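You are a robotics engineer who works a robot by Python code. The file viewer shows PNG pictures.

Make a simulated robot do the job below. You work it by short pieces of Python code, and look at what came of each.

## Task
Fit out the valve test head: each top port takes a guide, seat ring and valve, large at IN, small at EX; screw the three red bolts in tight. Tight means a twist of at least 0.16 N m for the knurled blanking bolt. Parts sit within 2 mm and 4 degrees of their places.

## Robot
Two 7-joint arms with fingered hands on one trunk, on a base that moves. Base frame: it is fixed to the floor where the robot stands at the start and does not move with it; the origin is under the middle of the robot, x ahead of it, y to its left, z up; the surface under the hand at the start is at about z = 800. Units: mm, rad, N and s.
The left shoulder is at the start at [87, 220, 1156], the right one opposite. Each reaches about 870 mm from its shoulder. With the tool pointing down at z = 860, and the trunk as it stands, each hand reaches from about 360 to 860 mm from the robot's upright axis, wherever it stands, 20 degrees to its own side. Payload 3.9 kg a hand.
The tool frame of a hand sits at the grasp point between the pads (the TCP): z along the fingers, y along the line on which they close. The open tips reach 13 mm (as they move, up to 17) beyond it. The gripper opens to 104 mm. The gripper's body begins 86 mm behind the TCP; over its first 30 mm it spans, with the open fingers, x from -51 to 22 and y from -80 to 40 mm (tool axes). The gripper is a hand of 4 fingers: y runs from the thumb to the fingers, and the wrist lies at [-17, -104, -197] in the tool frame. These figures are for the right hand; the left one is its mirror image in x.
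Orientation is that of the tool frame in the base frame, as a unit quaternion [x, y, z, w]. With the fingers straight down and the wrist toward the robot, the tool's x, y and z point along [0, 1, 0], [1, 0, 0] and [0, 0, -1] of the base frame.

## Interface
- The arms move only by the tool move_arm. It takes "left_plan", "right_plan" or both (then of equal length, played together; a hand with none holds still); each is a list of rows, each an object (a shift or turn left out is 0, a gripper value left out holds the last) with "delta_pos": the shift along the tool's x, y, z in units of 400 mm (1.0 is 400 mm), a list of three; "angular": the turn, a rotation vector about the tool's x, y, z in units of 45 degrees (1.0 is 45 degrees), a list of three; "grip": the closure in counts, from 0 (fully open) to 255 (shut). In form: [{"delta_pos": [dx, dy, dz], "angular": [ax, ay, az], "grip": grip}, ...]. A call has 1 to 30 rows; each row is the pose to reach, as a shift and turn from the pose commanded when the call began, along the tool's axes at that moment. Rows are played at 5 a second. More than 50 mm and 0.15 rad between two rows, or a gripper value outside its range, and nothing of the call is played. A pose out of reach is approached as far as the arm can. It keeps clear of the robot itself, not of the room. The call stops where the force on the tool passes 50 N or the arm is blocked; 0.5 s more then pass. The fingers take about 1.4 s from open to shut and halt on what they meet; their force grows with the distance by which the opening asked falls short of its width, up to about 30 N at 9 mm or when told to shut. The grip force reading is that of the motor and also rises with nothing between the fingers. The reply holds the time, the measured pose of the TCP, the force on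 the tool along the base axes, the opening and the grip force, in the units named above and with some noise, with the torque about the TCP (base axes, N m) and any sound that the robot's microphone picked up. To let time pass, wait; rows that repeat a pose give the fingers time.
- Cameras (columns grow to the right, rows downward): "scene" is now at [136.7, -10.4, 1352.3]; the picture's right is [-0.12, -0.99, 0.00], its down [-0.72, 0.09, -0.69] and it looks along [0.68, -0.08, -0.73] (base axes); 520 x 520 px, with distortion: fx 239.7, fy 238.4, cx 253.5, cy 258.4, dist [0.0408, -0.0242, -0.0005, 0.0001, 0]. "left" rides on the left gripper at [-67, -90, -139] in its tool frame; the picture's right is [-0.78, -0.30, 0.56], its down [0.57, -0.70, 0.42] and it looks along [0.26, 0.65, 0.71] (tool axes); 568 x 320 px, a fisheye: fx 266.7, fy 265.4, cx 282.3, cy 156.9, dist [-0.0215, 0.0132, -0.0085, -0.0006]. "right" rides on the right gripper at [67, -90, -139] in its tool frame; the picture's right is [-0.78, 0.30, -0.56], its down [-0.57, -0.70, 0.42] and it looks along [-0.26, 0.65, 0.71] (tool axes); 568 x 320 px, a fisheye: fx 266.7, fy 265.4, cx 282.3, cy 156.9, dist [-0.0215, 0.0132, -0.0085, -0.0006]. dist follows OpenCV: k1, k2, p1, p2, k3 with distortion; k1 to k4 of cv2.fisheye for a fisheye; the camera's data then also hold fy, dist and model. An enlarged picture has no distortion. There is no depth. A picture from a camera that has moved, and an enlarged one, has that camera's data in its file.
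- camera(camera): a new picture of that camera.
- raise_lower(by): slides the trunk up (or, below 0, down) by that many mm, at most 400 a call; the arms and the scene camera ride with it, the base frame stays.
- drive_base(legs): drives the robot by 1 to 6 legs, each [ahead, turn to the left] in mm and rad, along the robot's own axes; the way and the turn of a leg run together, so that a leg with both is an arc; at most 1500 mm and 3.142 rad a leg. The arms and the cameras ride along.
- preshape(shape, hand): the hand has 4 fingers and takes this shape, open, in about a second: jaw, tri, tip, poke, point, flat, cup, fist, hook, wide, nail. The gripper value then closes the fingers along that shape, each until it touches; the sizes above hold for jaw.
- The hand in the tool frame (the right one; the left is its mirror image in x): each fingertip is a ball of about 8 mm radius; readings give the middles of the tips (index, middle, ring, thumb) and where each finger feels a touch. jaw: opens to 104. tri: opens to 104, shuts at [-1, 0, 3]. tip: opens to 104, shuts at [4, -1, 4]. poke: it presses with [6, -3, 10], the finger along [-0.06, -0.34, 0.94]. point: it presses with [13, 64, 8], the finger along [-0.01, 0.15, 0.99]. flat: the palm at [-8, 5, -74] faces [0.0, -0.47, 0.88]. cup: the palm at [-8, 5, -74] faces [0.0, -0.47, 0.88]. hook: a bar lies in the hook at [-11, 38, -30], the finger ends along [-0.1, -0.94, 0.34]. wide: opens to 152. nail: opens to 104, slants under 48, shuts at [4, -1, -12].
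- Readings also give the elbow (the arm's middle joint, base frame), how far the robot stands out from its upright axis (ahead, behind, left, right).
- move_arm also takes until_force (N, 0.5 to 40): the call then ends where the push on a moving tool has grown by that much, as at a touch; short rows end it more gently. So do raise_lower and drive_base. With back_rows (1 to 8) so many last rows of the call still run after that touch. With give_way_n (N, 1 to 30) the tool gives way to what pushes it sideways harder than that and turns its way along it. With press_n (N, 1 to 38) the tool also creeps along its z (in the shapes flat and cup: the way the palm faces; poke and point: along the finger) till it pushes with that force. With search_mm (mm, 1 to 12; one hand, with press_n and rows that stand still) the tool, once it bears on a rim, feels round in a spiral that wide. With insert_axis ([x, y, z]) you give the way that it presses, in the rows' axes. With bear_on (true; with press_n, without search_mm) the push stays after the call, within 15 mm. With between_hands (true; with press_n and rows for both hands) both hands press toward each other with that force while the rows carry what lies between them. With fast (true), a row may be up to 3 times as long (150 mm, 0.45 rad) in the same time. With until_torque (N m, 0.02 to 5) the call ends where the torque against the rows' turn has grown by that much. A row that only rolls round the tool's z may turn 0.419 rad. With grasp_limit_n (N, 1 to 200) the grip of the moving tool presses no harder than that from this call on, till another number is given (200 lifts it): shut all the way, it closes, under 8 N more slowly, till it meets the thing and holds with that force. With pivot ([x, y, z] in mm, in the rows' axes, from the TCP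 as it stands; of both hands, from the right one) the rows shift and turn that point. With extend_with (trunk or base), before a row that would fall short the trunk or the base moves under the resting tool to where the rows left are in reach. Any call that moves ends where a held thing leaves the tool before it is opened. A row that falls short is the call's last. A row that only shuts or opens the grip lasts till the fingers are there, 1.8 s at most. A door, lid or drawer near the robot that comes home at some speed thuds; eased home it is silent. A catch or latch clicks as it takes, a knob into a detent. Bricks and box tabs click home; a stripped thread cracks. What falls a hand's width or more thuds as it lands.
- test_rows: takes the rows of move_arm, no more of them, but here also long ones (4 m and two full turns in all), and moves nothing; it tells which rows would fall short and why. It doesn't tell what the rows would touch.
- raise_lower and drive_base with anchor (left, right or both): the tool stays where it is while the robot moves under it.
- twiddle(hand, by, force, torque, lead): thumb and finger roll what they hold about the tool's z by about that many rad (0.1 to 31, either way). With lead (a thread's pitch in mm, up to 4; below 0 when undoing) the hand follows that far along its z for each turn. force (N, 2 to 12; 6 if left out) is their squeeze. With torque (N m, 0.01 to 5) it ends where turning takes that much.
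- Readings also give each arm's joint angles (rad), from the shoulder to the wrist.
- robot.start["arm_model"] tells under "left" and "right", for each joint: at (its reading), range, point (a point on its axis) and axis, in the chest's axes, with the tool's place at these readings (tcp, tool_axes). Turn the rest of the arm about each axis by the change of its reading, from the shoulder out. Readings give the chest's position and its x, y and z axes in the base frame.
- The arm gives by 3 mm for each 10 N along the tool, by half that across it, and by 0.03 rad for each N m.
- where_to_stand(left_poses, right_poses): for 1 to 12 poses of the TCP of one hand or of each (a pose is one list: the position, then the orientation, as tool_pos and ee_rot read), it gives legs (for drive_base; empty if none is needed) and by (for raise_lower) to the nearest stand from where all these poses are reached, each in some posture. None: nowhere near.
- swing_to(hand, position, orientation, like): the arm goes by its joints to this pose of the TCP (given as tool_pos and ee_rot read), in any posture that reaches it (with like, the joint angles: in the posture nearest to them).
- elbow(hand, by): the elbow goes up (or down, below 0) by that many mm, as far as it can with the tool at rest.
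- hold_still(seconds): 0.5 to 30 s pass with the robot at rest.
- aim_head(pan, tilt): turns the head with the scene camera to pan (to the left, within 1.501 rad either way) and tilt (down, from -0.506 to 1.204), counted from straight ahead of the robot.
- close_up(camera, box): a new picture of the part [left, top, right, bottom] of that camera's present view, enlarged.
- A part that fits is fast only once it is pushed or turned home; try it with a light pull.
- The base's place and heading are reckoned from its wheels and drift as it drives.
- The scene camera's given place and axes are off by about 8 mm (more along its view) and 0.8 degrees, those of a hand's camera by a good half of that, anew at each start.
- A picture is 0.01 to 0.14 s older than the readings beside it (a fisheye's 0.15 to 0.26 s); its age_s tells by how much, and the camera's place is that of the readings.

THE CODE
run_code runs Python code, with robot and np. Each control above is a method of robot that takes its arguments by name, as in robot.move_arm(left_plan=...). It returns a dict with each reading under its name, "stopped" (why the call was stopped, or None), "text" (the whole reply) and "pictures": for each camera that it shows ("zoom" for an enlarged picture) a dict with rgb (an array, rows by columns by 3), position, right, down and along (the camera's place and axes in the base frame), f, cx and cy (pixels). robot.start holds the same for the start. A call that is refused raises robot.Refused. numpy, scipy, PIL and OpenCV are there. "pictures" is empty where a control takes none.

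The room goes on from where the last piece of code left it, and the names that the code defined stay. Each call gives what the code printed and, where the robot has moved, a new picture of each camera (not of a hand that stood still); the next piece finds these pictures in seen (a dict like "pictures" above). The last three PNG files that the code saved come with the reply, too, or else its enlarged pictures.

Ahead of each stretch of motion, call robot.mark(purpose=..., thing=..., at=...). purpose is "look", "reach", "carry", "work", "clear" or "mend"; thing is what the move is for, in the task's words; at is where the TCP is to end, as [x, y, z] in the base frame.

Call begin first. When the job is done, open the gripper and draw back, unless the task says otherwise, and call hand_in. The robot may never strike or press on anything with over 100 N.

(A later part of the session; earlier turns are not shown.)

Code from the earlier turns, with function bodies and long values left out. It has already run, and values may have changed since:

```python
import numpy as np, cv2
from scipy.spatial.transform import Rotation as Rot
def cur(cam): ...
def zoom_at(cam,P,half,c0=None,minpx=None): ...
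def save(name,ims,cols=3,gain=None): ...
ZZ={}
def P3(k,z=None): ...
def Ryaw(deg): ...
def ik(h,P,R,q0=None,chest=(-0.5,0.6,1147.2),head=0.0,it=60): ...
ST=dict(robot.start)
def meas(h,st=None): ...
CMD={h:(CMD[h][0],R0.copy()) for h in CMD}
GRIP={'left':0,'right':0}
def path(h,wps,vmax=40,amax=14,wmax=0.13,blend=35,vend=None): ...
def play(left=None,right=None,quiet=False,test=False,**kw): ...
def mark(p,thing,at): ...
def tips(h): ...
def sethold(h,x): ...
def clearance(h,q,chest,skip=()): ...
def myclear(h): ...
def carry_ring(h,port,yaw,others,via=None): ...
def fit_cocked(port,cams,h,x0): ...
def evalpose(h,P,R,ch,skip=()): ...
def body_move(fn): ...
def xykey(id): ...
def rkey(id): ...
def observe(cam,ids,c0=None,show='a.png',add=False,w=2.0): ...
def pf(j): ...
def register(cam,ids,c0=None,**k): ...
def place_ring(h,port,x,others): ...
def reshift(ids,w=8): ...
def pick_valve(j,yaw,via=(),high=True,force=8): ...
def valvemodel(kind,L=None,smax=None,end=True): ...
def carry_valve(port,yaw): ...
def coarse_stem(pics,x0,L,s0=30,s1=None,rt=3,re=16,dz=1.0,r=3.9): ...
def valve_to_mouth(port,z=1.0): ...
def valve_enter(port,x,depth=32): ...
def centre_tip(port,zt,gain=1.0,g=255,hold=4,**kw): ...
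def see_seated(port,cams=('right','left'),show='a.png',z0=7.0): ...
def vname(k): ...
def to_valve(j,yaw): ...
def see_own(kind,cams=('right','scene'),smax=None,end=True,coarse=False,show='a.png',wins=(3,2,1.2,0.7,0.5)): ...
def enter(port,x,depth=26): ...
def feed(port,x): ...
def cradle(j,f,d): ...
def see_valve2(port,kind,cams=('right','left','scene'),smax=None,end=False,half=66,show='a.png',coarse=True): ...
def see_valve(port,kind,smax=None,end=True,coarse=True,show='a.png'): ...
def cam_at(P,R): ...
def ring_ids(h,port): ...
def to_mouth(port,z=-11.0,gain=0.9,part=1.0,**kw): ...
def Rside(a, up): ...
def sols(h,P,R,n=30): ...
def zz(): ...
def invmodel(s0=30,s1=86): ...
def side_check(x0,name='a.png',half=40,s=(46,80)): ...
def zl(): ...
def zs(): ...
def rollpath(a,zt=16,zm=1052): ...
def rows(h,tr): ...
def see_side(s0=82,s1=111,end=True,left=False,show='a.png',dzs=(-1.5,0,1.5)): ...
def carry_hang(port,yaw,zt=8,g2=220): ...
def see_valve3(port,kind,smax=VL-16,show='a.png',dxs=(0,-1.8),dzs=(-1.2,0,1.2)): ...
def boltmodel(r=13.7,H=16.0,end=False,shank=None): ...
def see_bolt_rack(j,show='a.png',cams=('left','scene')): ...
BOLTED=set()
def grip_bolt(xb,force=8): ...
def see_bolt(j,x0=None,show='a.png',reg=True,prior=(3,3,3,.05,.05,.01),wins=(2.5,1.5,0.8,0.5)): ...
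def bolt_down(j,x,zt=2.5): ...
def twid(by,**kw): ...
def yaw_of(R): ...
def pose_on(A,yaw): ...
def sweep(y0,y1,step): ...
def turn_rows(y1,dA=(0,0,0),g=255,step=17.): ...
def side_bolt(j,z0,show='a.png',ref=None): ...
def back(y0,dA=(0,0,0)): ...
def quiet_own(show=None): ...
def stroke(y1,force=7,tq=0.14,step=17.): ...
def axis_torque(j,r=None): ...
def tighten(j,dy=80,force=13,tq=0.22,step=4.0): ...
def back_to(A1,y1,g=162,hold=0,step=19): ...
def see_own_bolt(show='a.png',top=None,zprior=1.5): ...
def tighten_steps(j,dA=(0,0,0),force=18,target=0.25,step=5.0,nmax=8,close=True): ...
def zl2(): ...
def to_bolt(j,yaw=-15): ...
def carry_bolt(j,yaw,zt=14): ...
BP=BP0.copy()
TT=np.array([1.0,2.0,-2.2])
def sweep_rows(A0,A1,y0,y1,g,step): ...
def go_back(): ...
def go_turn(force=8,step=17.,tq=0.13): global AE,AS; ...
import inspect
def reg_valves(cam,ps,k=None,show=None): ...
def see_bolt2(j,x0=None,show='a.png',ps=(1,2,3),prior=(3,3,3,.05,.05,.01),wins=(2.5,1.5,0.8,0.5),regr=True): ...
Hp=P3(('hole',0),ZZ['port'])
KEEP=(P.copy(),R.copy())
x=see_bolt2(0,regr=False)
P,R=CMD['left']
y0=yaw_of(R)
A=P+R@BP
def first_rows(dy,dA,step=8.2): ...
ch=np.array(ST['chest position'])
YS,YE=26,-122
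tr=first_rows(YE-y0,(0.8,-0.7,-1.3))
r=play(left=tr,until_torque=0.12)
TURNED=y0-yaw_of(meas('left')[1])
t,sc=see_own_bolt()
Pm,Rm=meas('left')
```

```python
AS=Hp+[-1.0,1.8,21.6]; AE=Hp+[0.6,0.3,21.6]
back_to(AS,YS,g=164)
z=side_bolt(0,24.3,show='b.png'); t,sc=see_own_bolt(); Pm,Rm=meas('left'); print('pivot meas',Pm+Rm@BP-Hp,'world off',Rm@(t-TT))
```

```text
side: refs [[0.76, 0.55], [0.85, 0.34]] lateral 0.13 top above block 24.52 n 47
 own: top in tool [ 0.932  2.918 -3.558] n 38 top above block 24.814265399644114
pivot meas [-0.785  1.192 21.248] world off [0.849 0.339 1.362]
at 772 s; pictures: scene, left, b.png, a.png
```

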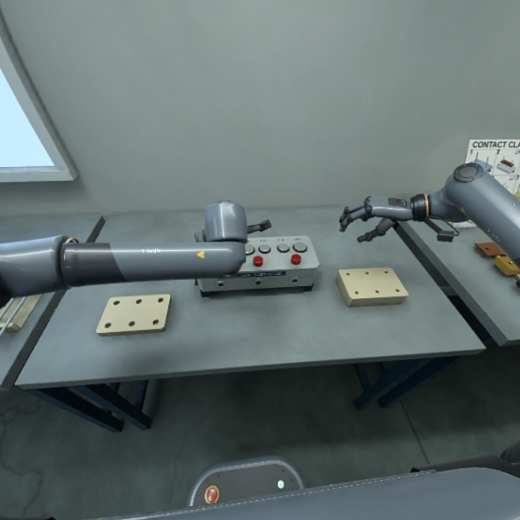

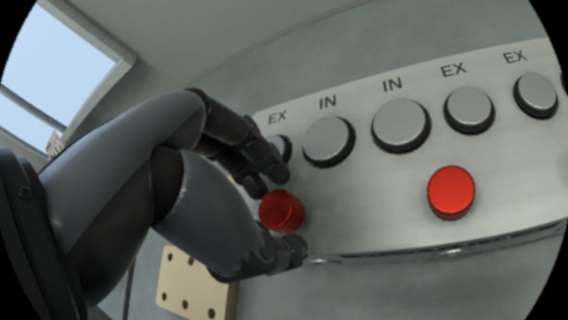

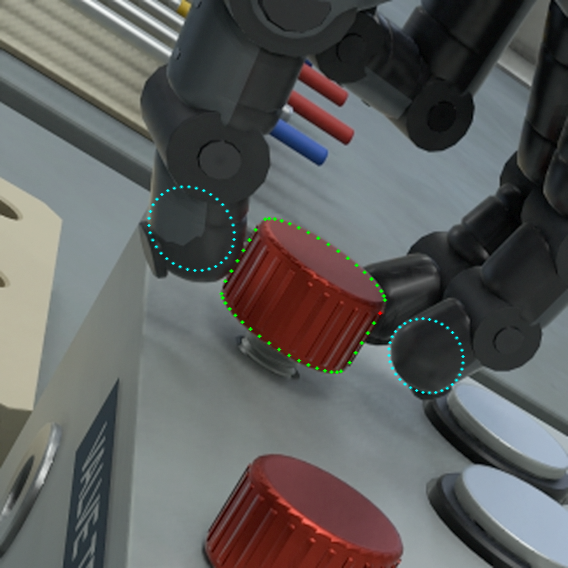

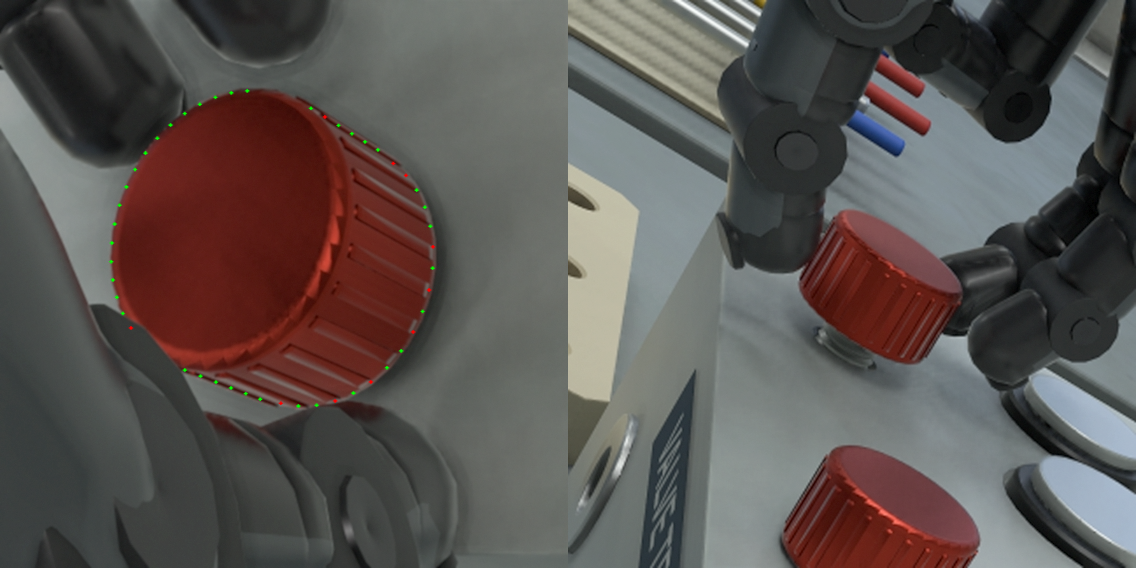

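```python
print([round(float(np.linalg.norm((P3(('port',p))-Hp)[:2])),1) for p in (0,1,2)])
for k in range(3):
    a,s=go_turn(force=8,step=17,tq=0.13); TURNED+=a
    if s: break
    go_back()
print(TURNED,AS-Hp,AE-Hp)
z=side_bolt(0,22.3)
```

```text
[61.3, 61.4, 97.7]
 t=775.7 turned 148 grip (20.5, 7.9) start [-0.3  1.4 -0.1] end [-3.2  0.3 -1.5] F [-3.4 -0.3  2.2] Tz 0.03 q [ 1.3  0.7 -1.2  1.2  2.1 -1.4 -1.4] None
 t=783.0 turned 148 grip (17.3, 5.9) start [-1.8 -1.5 -0. ] end [-2.  -2.9  0.6] F [-1.4 -3.4 -0.8] Tz 0.01 q [ 1.3  0.7 -1.2  1.3  2.1 -1.4 -1.4] None
 t=791.7 turned 148 grip (19.5, 8.1) start [ 0.  -1.6 -1.6] end [-0.3 -2.2 -1.1] F [-2.1  1.8  0. ] Tz 0.01 q [ 1.3  0.7 -1.2  1.3  2.1 -1.4 -1.4] None
592.6442444361908 [-1.217  0.887 19.776] [-1.47  -0.27  19.916]
 side: refs [[0.71, 0.88], [0.8, 0.63]] lateral 0.27 top above block 22.39 n 42
at 795 s; pictures: scene, a.png
```

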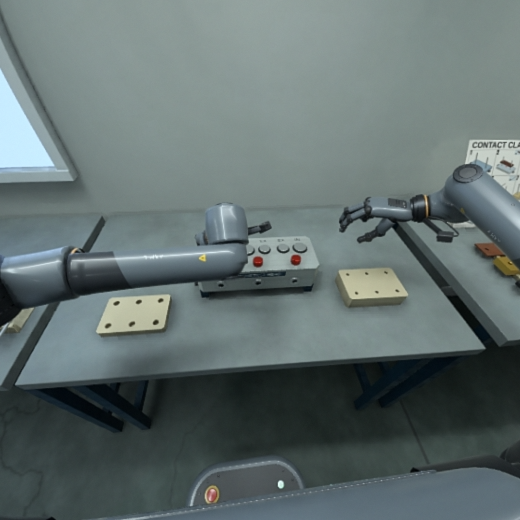

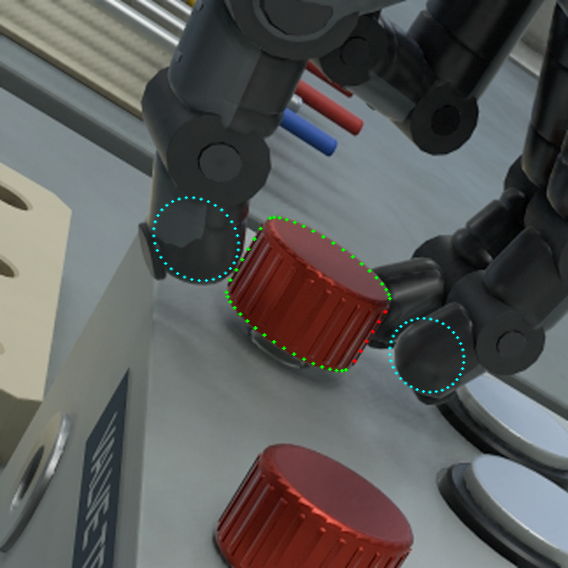

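```python
exec(inspect.getsource(go_turn).replace('17<g0[0]','15.5<g0[0]'))
for k in range(4):
    a,s=go_turn(force=8,step=17 if k<3 else 14,tq=0.13); TURNED+=a
    if s: break
    go_back()
print(TURNED,AS-Hp,AE-Hp)
z=side_bolt(0,19.6)
```

```text
t=799.3 turned 148 grip (17.9, 8.2) start [-1.1 -0.8 -2.3] end [-0.9 -1.9 -0.7] F [ 1.9 -1.8  0.6] Tz -0.01 q [ 1.3  0.7 -1.1  1.3  2.1 -1.4 -1.4] None
 t=806.7 turned 148 grip (21.9, 5.5) start [ 0.3 -1.3 -1.3] end [-1.8 -2.2 -0.8] F [-1.3  2.7  0.5] Tz 0.01 q [ 1.3  0.7 -1.2  1.3  2.1 -1.4 -1.4] None
 t=814.3 turned 148 grip (18.9, 5.7) start [ 0.1  0.3 -1.6] end [-1.3 -4.3 -0.7] F [-1.8  1.  -1. ] Tz 0.02 q [ 1.3  0.7 -1.2  1.3  2.1 -1.4 -1.4] None
 t=822.6 turned 148 grip (19.9, 8.1) start [ 1.1 -2.  -0.8] end [-0.6 -1.2 -0.2] F [ 0.3 -1.9  0.3] Tz 0.01 q [ 1.3  0.7 -1.2  1.3  2.1 -1.4 -1.4] None
1185.1682140311032 [-2.481  0.433 18.116] [-1.74  -0.27  18.296]
 side: refs [[0.7, 0.64], [0.83, 0.43]] lateral 0.19 top above block 19.58 n 44
at 826 s; pictures: scene, a.png
```

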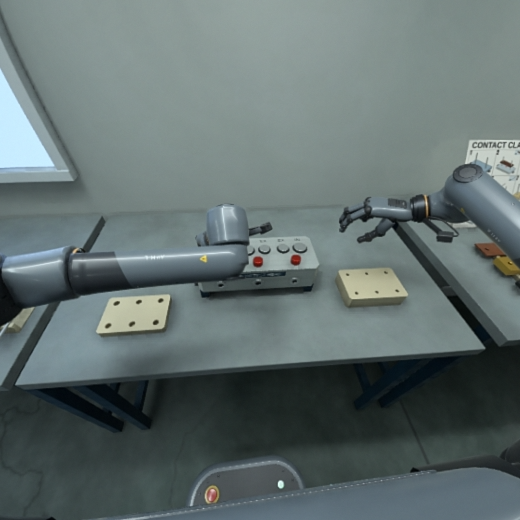

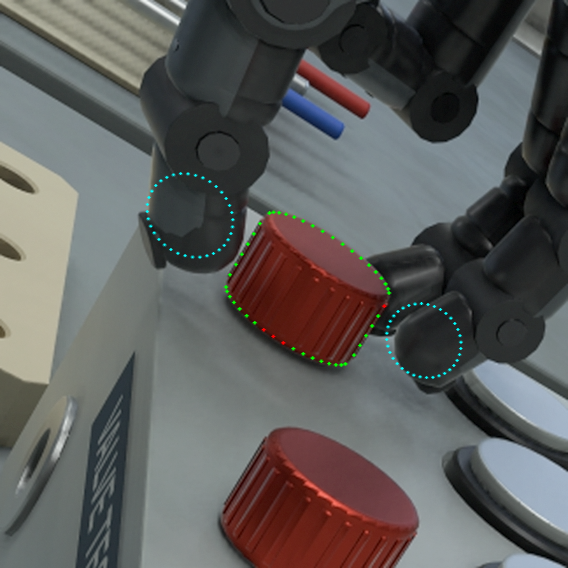

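```python
AE[2]-=0.7
a,s=go_turn(force=8,step=9,tq=0.11); TURNED+=a
print(TURNED,s, axis_torque(0))
t,sc=see_own_bolt(); Pm,Rm=meas('left'); print('pivot meas',Pm+Rm@BP-Hp,'world off',Rm@(t-TT),ST['left_touch'])
```

```text
t=831.8 turned 148 grip (17.9, 8.6) start [-1.3 -0.4 -0.2] end [-0.1 -1.9  0.4] F [2.5 3.3 0.5] Tz 0.03 q [ 1.3  0.7 -1.2  1.3  2.1 -1.4 -1.4] None
1333.1078574296719 None 0.018054974486039207
 own: top in tool [ 0.981  0.307 -1.536] n 23 top above block 17.89187695268106
pivot meas [-1.766  0.25  16.363] world off [ 0.88   1.44  -0.679] [[-4.9, 11.5, 4.2], [7.4, 11.8, 2.3], None, [-0.3, -12.8, 2.8]]
at 832 s; pictures: scene, left, a.png
```

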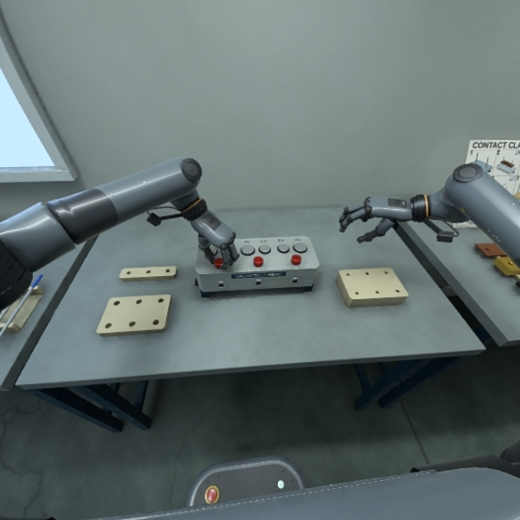

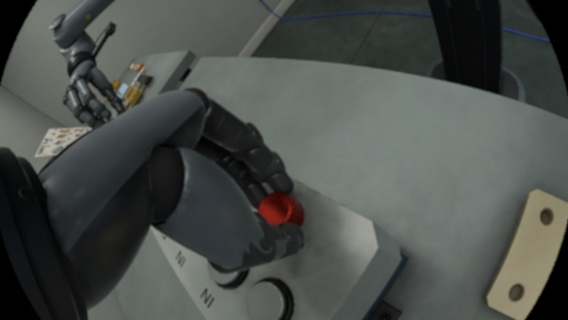

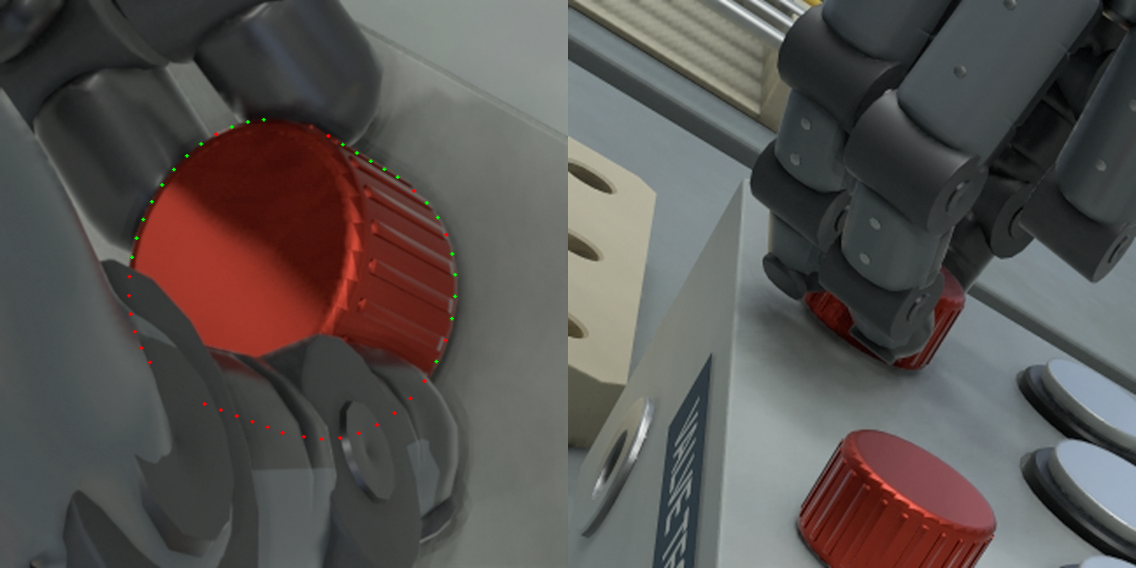

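```python
AS[2]=Hp[2]+16.6; AE[2]=Hp[2]+16.9
P,R=CMD['left']; print(P+R@BP-Hp,AS-Hp)
go_back()
z=side_bolt(0,18.9,show='b.png'); z1=side_bolt(1,18.9,show='a.png'); z2=side_bolt(2,18.9,show='c.png')
```

```text
[-1.74  -0.27  16.924] [-2.397 -0.045 16.6  ]
 side: refs [[-1.24, 0.46], [-0.89, 0.36]] lateral 0.17 top above block 18.87 n 42
 side: refs [[-0.72, 0.56], [-0.39, 0.38]] lateral -0.17 top above block 18.18 n 48
 side: refs [[-0.44, 0.73], [-0.81, 0.58]] lateral -0.07 top above block 18.12 n 42
at 836 s; pictures: scene, left, b.png, a.png, c.png
```

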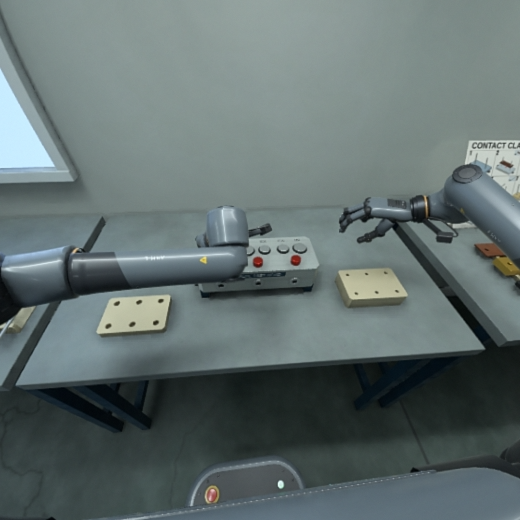

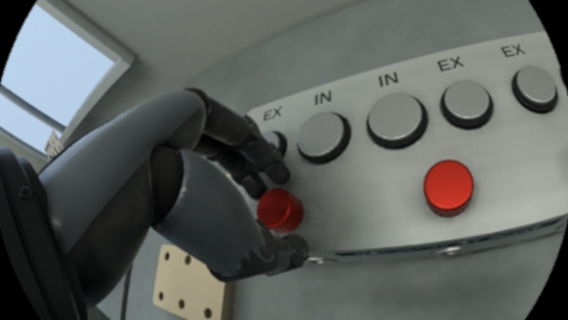

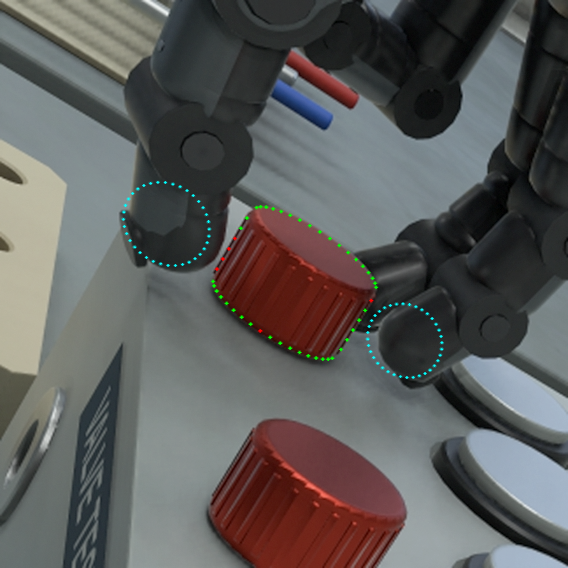

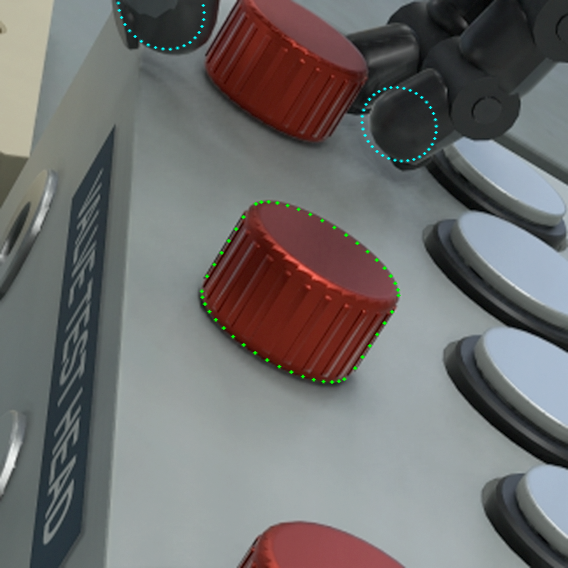

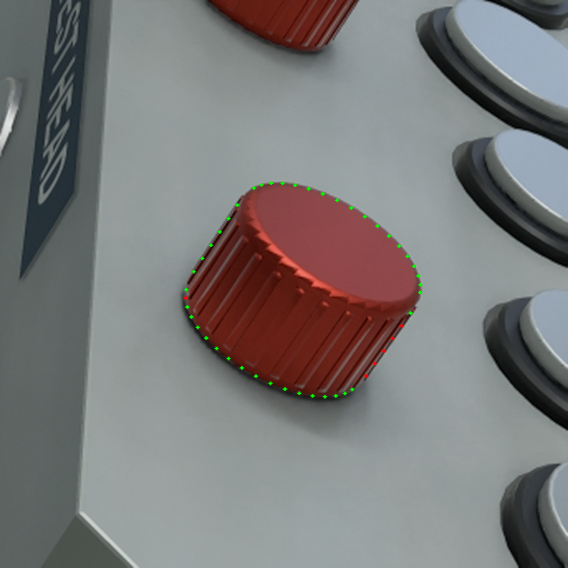

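```python
AE[2]+=0.3; AS[2]+=0.6
a,s=go_turn(force=8,step=11,tq=0.11); TURNED+=a
print(TURNED,s, axis_torque(0))
t,sc=see_own_bolt(); Pm,Rm=meas('left'); print('pivot meas',Pm+Rm@BP-Hp,'world off',Rm@(t-TT),ST['left_touch'])
```

```text
t=840.8 turned 143 grip (19.4, 7.6) start [ 0.6 -0.3 -2.7] end [-0.7 -1.5 -2.4] F [0.4 0.4 0.5] Tz 0.11 q [ 1.3  0.7 -1.2  1.3  2.1 -1.3 -1.3] stopped in row 15 (left hand): the torque grew by the amount asked; the commanded pose is now the measured one
1476.4024391410137 stopped in row 15 (left hand): the torque grew by the amount asked; the commanded pose is now the measured one 0.10866970656646871
 own: top in tool [ 0.222  0.357 -4.787] n 20 top above block 19.235830837504523
pivot meas [-0.253  1.002 14.452] world off [0.065 1.827 2.58 ] [[-6.4, 12.0, 5.0], [8.0, 11.9, 3.3], None, [0.0, -11.1, 4.0]]
at 841 s; pictures: scene, left, a.png
```

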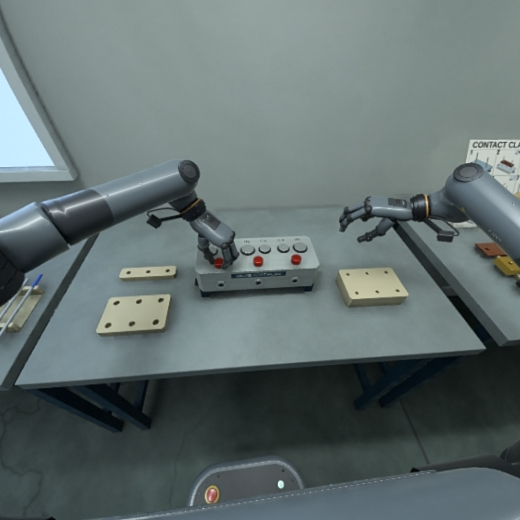

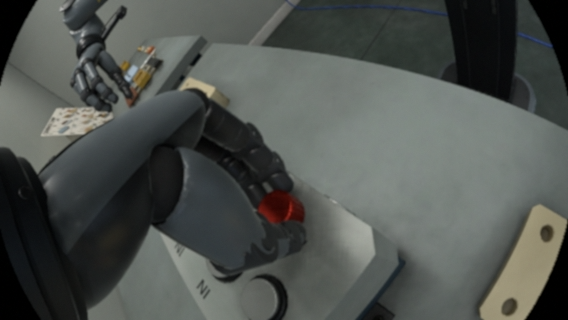

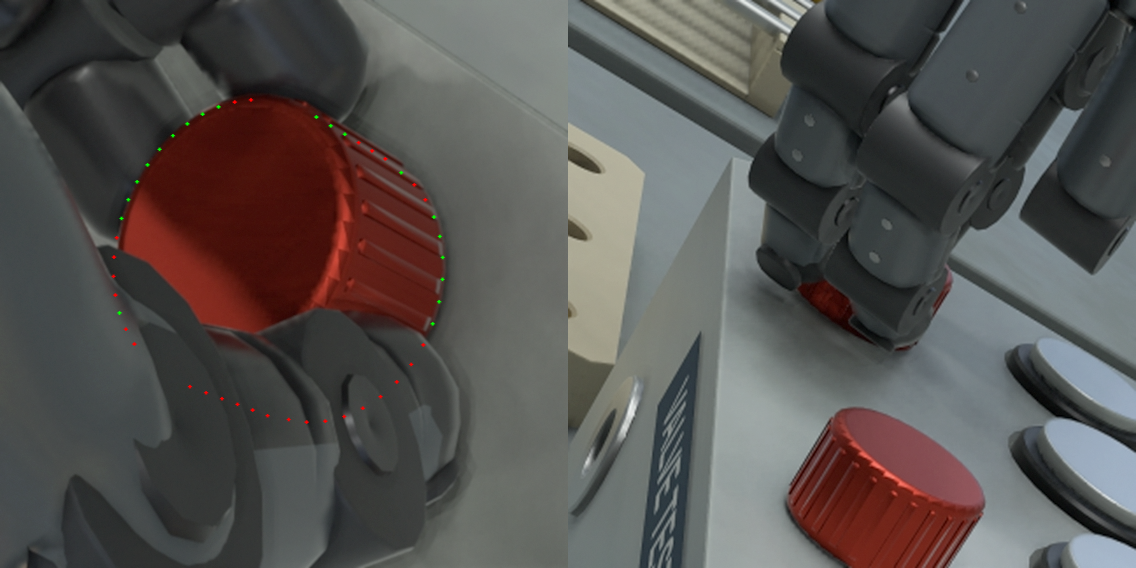

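```python
P,R=CMD['left']; y0=yaw_of(R); A=P+R@BP
t=play(left=[(A-Ryaw(y0-5*k)@BP,Ryaw(y0-5*k),255) for k in range(1,6)],test=True); print(y0,t[:120]); assert 'every row is in reach' in t
mark('work','red bolt',Hp+[0,0,15])
out=tighten_steps(0,dA=(0,0,0),force=18,target=0.25,step=5,nmax=5)
```

```text
-117.29458171134182 every row is in reach
left fingertips at the last pose, as now bent (base frame): [[569.0, 27.0, 931.0], [581.0, 12.0, 9
 grip 17.7 17.4 F [-1.2, 1.4, -0.9] T [-0.01, 0.05, 0.19] [[-5.9, 11.9, 3.9], [7.7, 12.1, 4.4], [-0.3, -13.3, 3.2]]
 842.8 turned 4.8 F [-1.5, 1.9, -2.2] Tz 0.22 axis 0.223 pivot [-0.2  1.2 14.8] gap 17.3 18.5 None []
 843.5 turned 10.0 F [1.0, 1.1, -0.9] Tz 0.29 axis 0.287 pivot [-0.3  1.  14.8] gap 17.2 17.6 None []
at 843 s; pictures: scene, left, a.png
```

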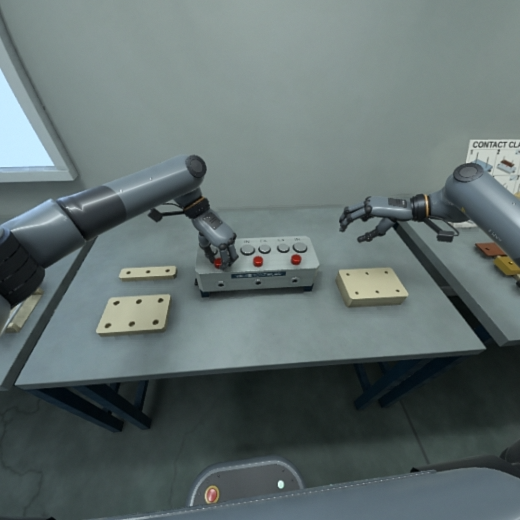

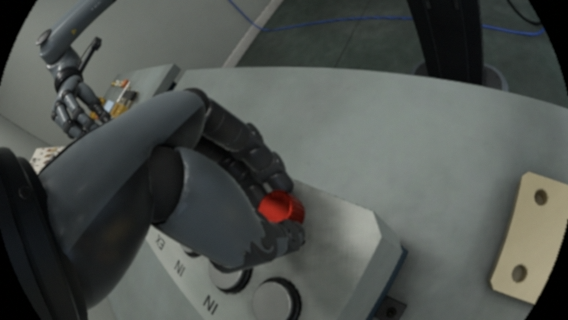

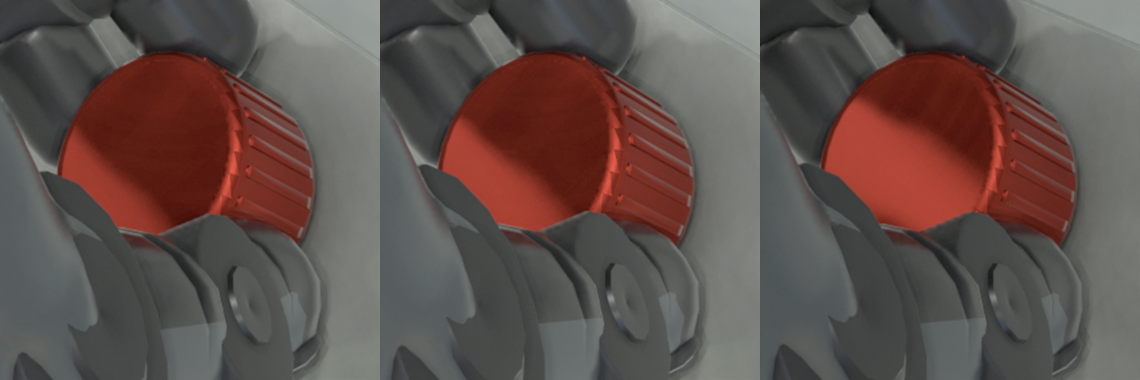

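```python
BOLTED.add(0); h='left'; P,R=CMD[h]; y0=yaw_of(R)
END=np.array([520,240,1030.]); RE=Ryaw(-10)
keepG=GRIP[h]; GRIP[h]=160
tr=path(h,[(P+[0,0,60],R,150),(P+[-10,40,90],Ryaw(y0+35),100),(END,RE,0)],vmax=40,amax=11,blend=36); GRIP[h]=keepG
q=np.array(ST['left_joint angles']); ch=np.array(ST['chest position']); cl=[]
for w in tr: q,e_=ik(h,w[0],w[1],q,chest=ch); cl.append(clearance(h,q,ch,skip=('hand',)))
print(len(tr),min(cl),q.round(2)); print([(np.round(w[0]-P).tolist(),round(yaw_of(w[1])),int(w[2])) for w in tr])
t=play(left=tr,test=True); print(t[:200]); assert 'every row is in reach' in t and min(cl)[0]>15
mark('clear','red bolt',END)
play(left=[(P,R,160)],grasp_limit_n=8,quiet=True); print(ST['left_finger_gap'],ST['left_touch']); assert ST['left_finger_gap']>30
play(left=tr+[tr[-1]]*2); print(myclear('left'),myclear('right'),tips('right').round(0))
for j in range(3): side_bolt(j,18.2,show='abc'[j]+'.png')
```

```text
22 (95, 'j7', 'head') [ 1.26  1.78 -1.34  2.43  1.12 -0.88  1.01]
[([0.0, 0.0, 7.0], -127, 158), ([0.0, 0.0, 25.0], -127, 155), ([-0.0, 1.0, 50.0], -127, 151), ([-2.0, 7.0, 65.0], -121, 141), ([-4.0, 15.0, 71.0], -114, 131), ([-6.0, 23.0, 77.0], -107, 121), ([-8.0, 31.0, 83.0], -100, 111), ([-10.0, 40.0, 88.0], -93, 101), ([-14.0, 53.0, 90.0], -86, 92), ([-19.0, 67.0, 91.0], -79, 83), ([-24.0, 81.0, 91.0], -72, 75), ([-29.0, 96.0, 92.0], -65, 66), ([-34.0, 110.0, 92.0], -58, 58), ([-39.0, 125.0, 93.0], -51, 49), ([-44.0, 139.0, 93.0], -44, 40), ([-49.0, 153.0, 94.0], -37, 32), ([-54.0, 168.0, 94.0], -29, 23), ([-59.0, 182.0, 95.0], -22, 15), ([-63.0, 193.0, 95.0], -17, 8), ([-66.0, 201.0, 95.0], -13, 3), ([-67.0, 206.0, 95.0], -11, 0), ([-68.0, 207.0, 95.0], -10, 0)]
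every row is in reach
left fingertips at the last pose, as now bent (base frame): [[537.0, 228.0, 1027.0], [539.0, 247.0, 1027.0], [523.0, 269.0, 1095.0], [504.0, 240.0, 1028.0]]
37.1 [[-5.0, 11.9, 4.0], [7.6, 13.2, 4.2], None, [-1.4, -12.4, 3.5]]
[left t=850.3] pos [ 521.6  239.8 1033.7] err [ 1.6 -0.2  3.7] rot [-0.09 -0.07 -0.62] F [-0.2, -0.1, 0.1] T [-0.01, 0.02, -0.01] gap 102.8 gf 0.0 stop: None
(180, 'hand', 'head') (118, 'hand', 'vrack') [[ 613. -305. 1002.]
 [ 632. -312. 1003.]
 [ 622. -374. 1036.]
 [ 598. -355.  976.]]
 side: refs [[-0.57, 0.22], [-0.25, 0.04]] lateral -0.01 top above block 18.16 n 39
 side: refs [[-0.19, 0.2], [0.12, -0.05]] lateral -0.32 top above block 18.19 n 48
 side: refs [[0.02, 0.2], [-0.36, -0.06]] lateral -0.15 top above block 18.1 n 47
at 850 s; pictures: scene, left, a.png, b.png, c.png
```

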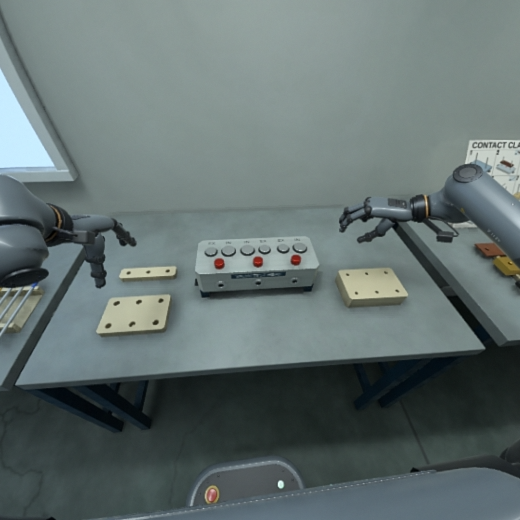

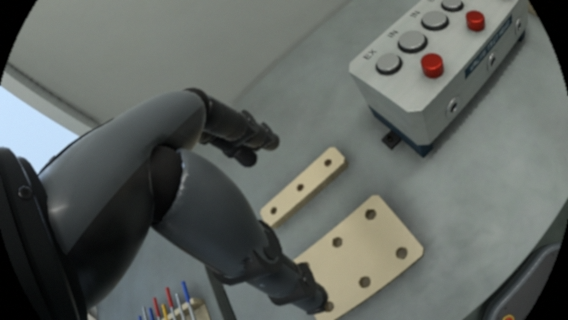

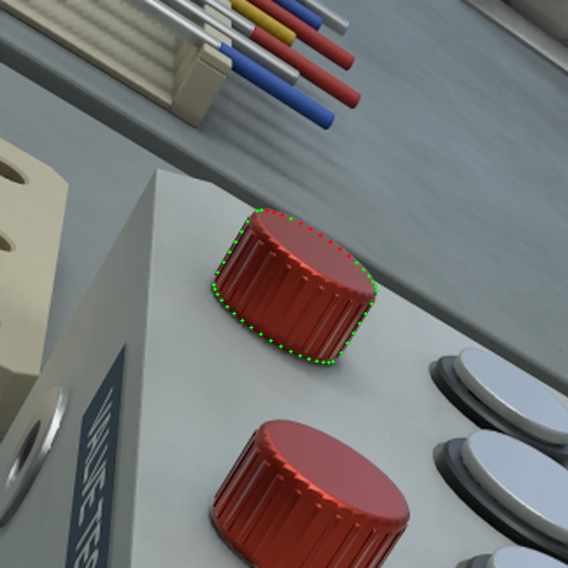

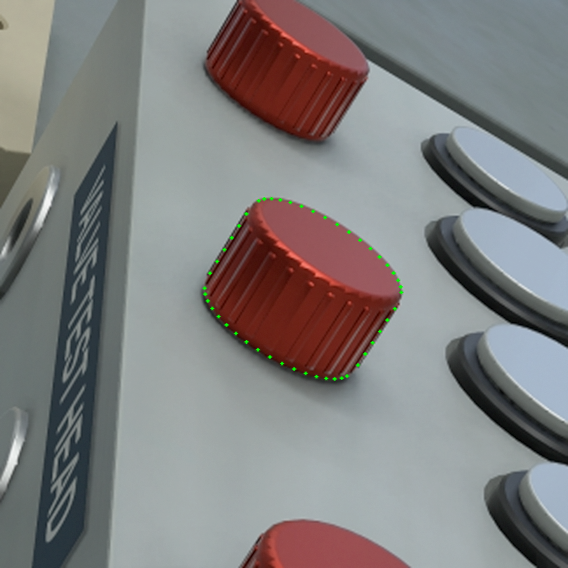

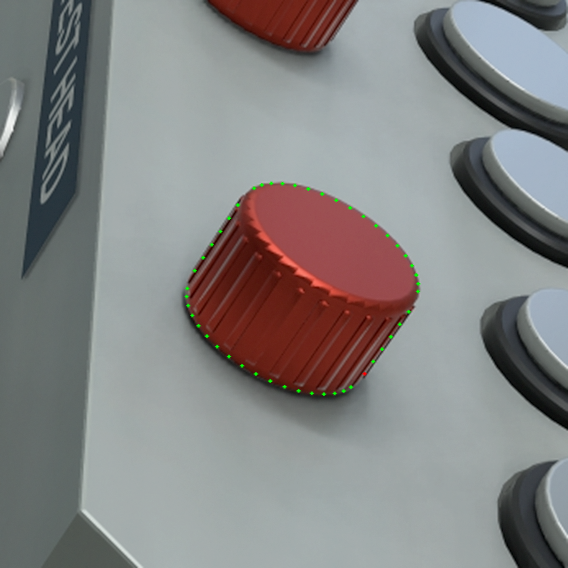

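```python
kr,tr_=reg_valves('right',range(6),show='b.png')
z=robot.close_up(camera='scene',box=[180,200,335,320])['pictures']['zoom']['rgb']
zr=zoom_at('right',P3(('port',3),ZZ['port']),130)['rgb']
save('a.png',[z,zr])
s0=robot.start['pictures']['scene']['rgb']; s1=cur('scene')['rgb']
save('c.png',[cv2.resize(s0,(780,780)),cv2.resize(s1,(780,780))])
print(ST['right_finger_gap'],ST['left_finger_gap'])
```

```text
0 ['28/36'] [-0.64  0.2   0.24] perp [ 0.62 -0.27 -0.22]
1 ['25/36'] [-0.23  0.17  0.03] perp [ 0.25 -0.11 -0.05]
2 ['30/36'] [-0.07  0.27  0.12] perp [ 0.13 -0.12 -0.18]
3 ['29/36'] [ 0.13  0.07 -0.11] perp [-0.07  0.05  0.05]
4 ['30/36'] [-0.16 -0.34  0.38] perp [-0.07 -0.05 -0.17]
5 ['32/36'] [-0.89 -0.69  0.58] perp [ 0.3  -0.19  0.01]
right camera shift [ 0.4   0.33 -0.29]
43.4 102.8
at 850 s; pictures: b.png, a.png, c.png
```

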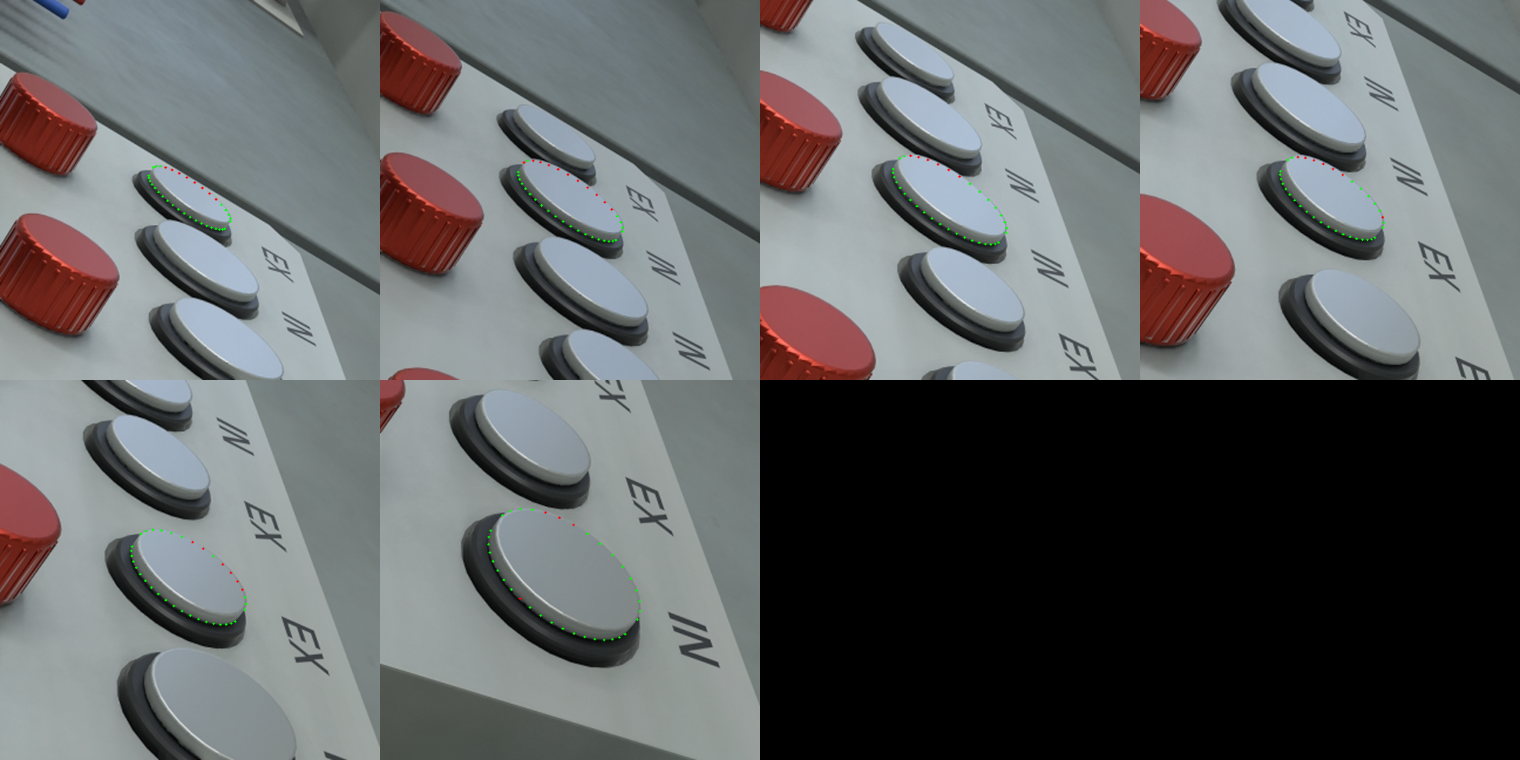

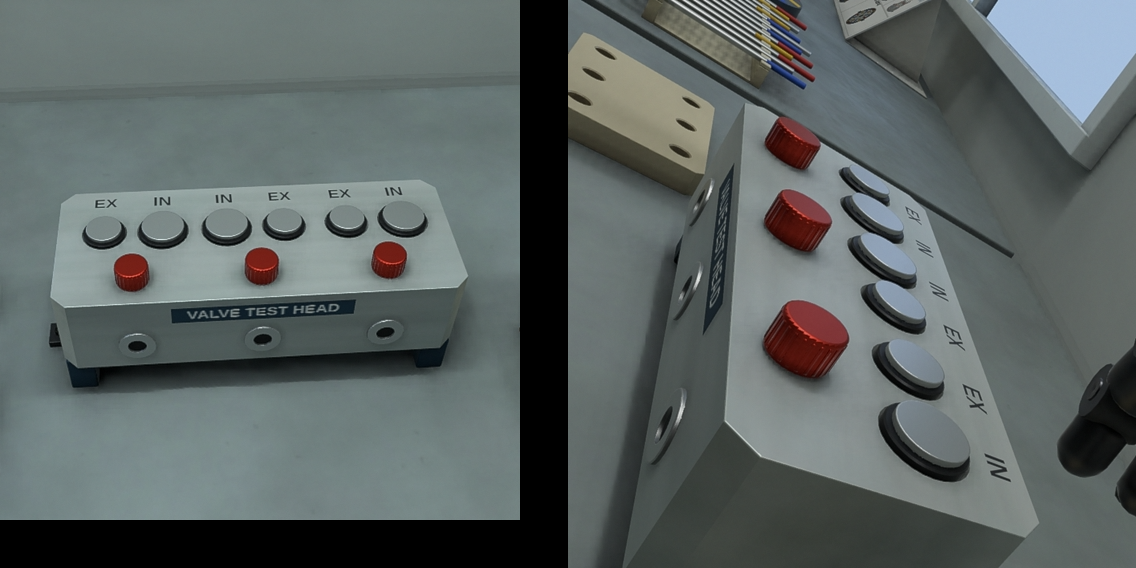

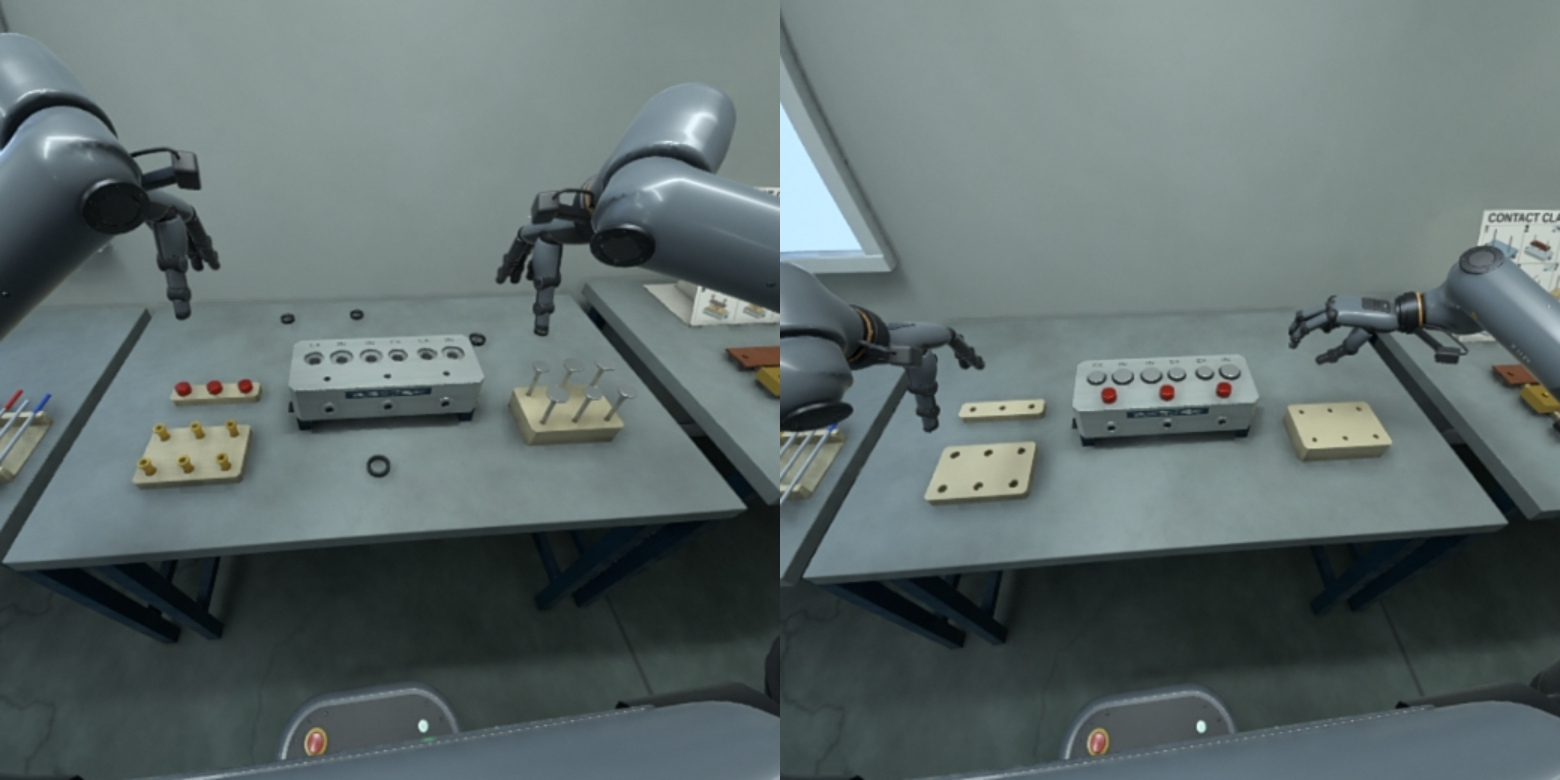

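```python
h='right'; P,R=CMD[h]; END=P+[-60,-10,45]
tr=path(h,[(END,R,0)],vmax=30,amax=10,blend=20)
q=np.array(ST['right_joint angles']); ch=np.array(ST['chest position']); cl=[]
for w in tr: q,e_=ik(h,w[0],w[1],q,chest=ch); cl.append(clearance(h,q,ch))
t=play(right=tr,test=True); print(len(tr),min(cl),t[:100]); assert 'every row is in reach' in t and min(cl)[0]>40
mark('clear','valve test head',END)
play(right=tr+[tr[-1]]*2); print(myclear('right'),myclear('left'),ST['right_finger_gap'],ST['left_finger_gap'])
```

```text
6 (121, 'hand', 'vrack') every row is in reach
right fingertips at the last pose, as now bent (base frame): [[553.0, -315.0, 
[right t=852.1] pos [ 549.8 -342.7 1037.4] err [-2.2  2.3  0.4] rot [0.04 0.12 0.19] F [0.3, 0.6, -0.9] T [0.0, -0.02, -0.03] gap 103.1 gf 0.1 stop: None
(163, 'hand', 'vrack') (180, 'hand', 'head') 103.1 102.8
at 852 s; pictures: scene, right
```

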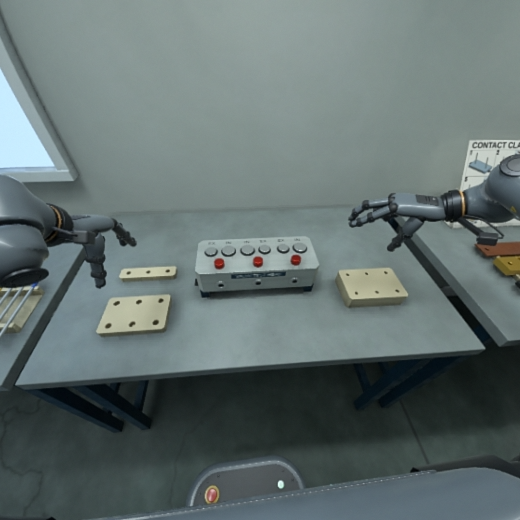

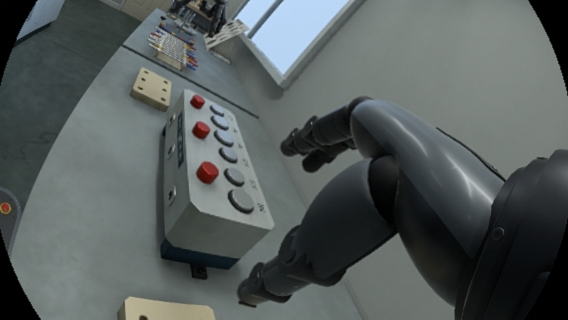

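Request:
hand_in()

```text
Handed in.
```

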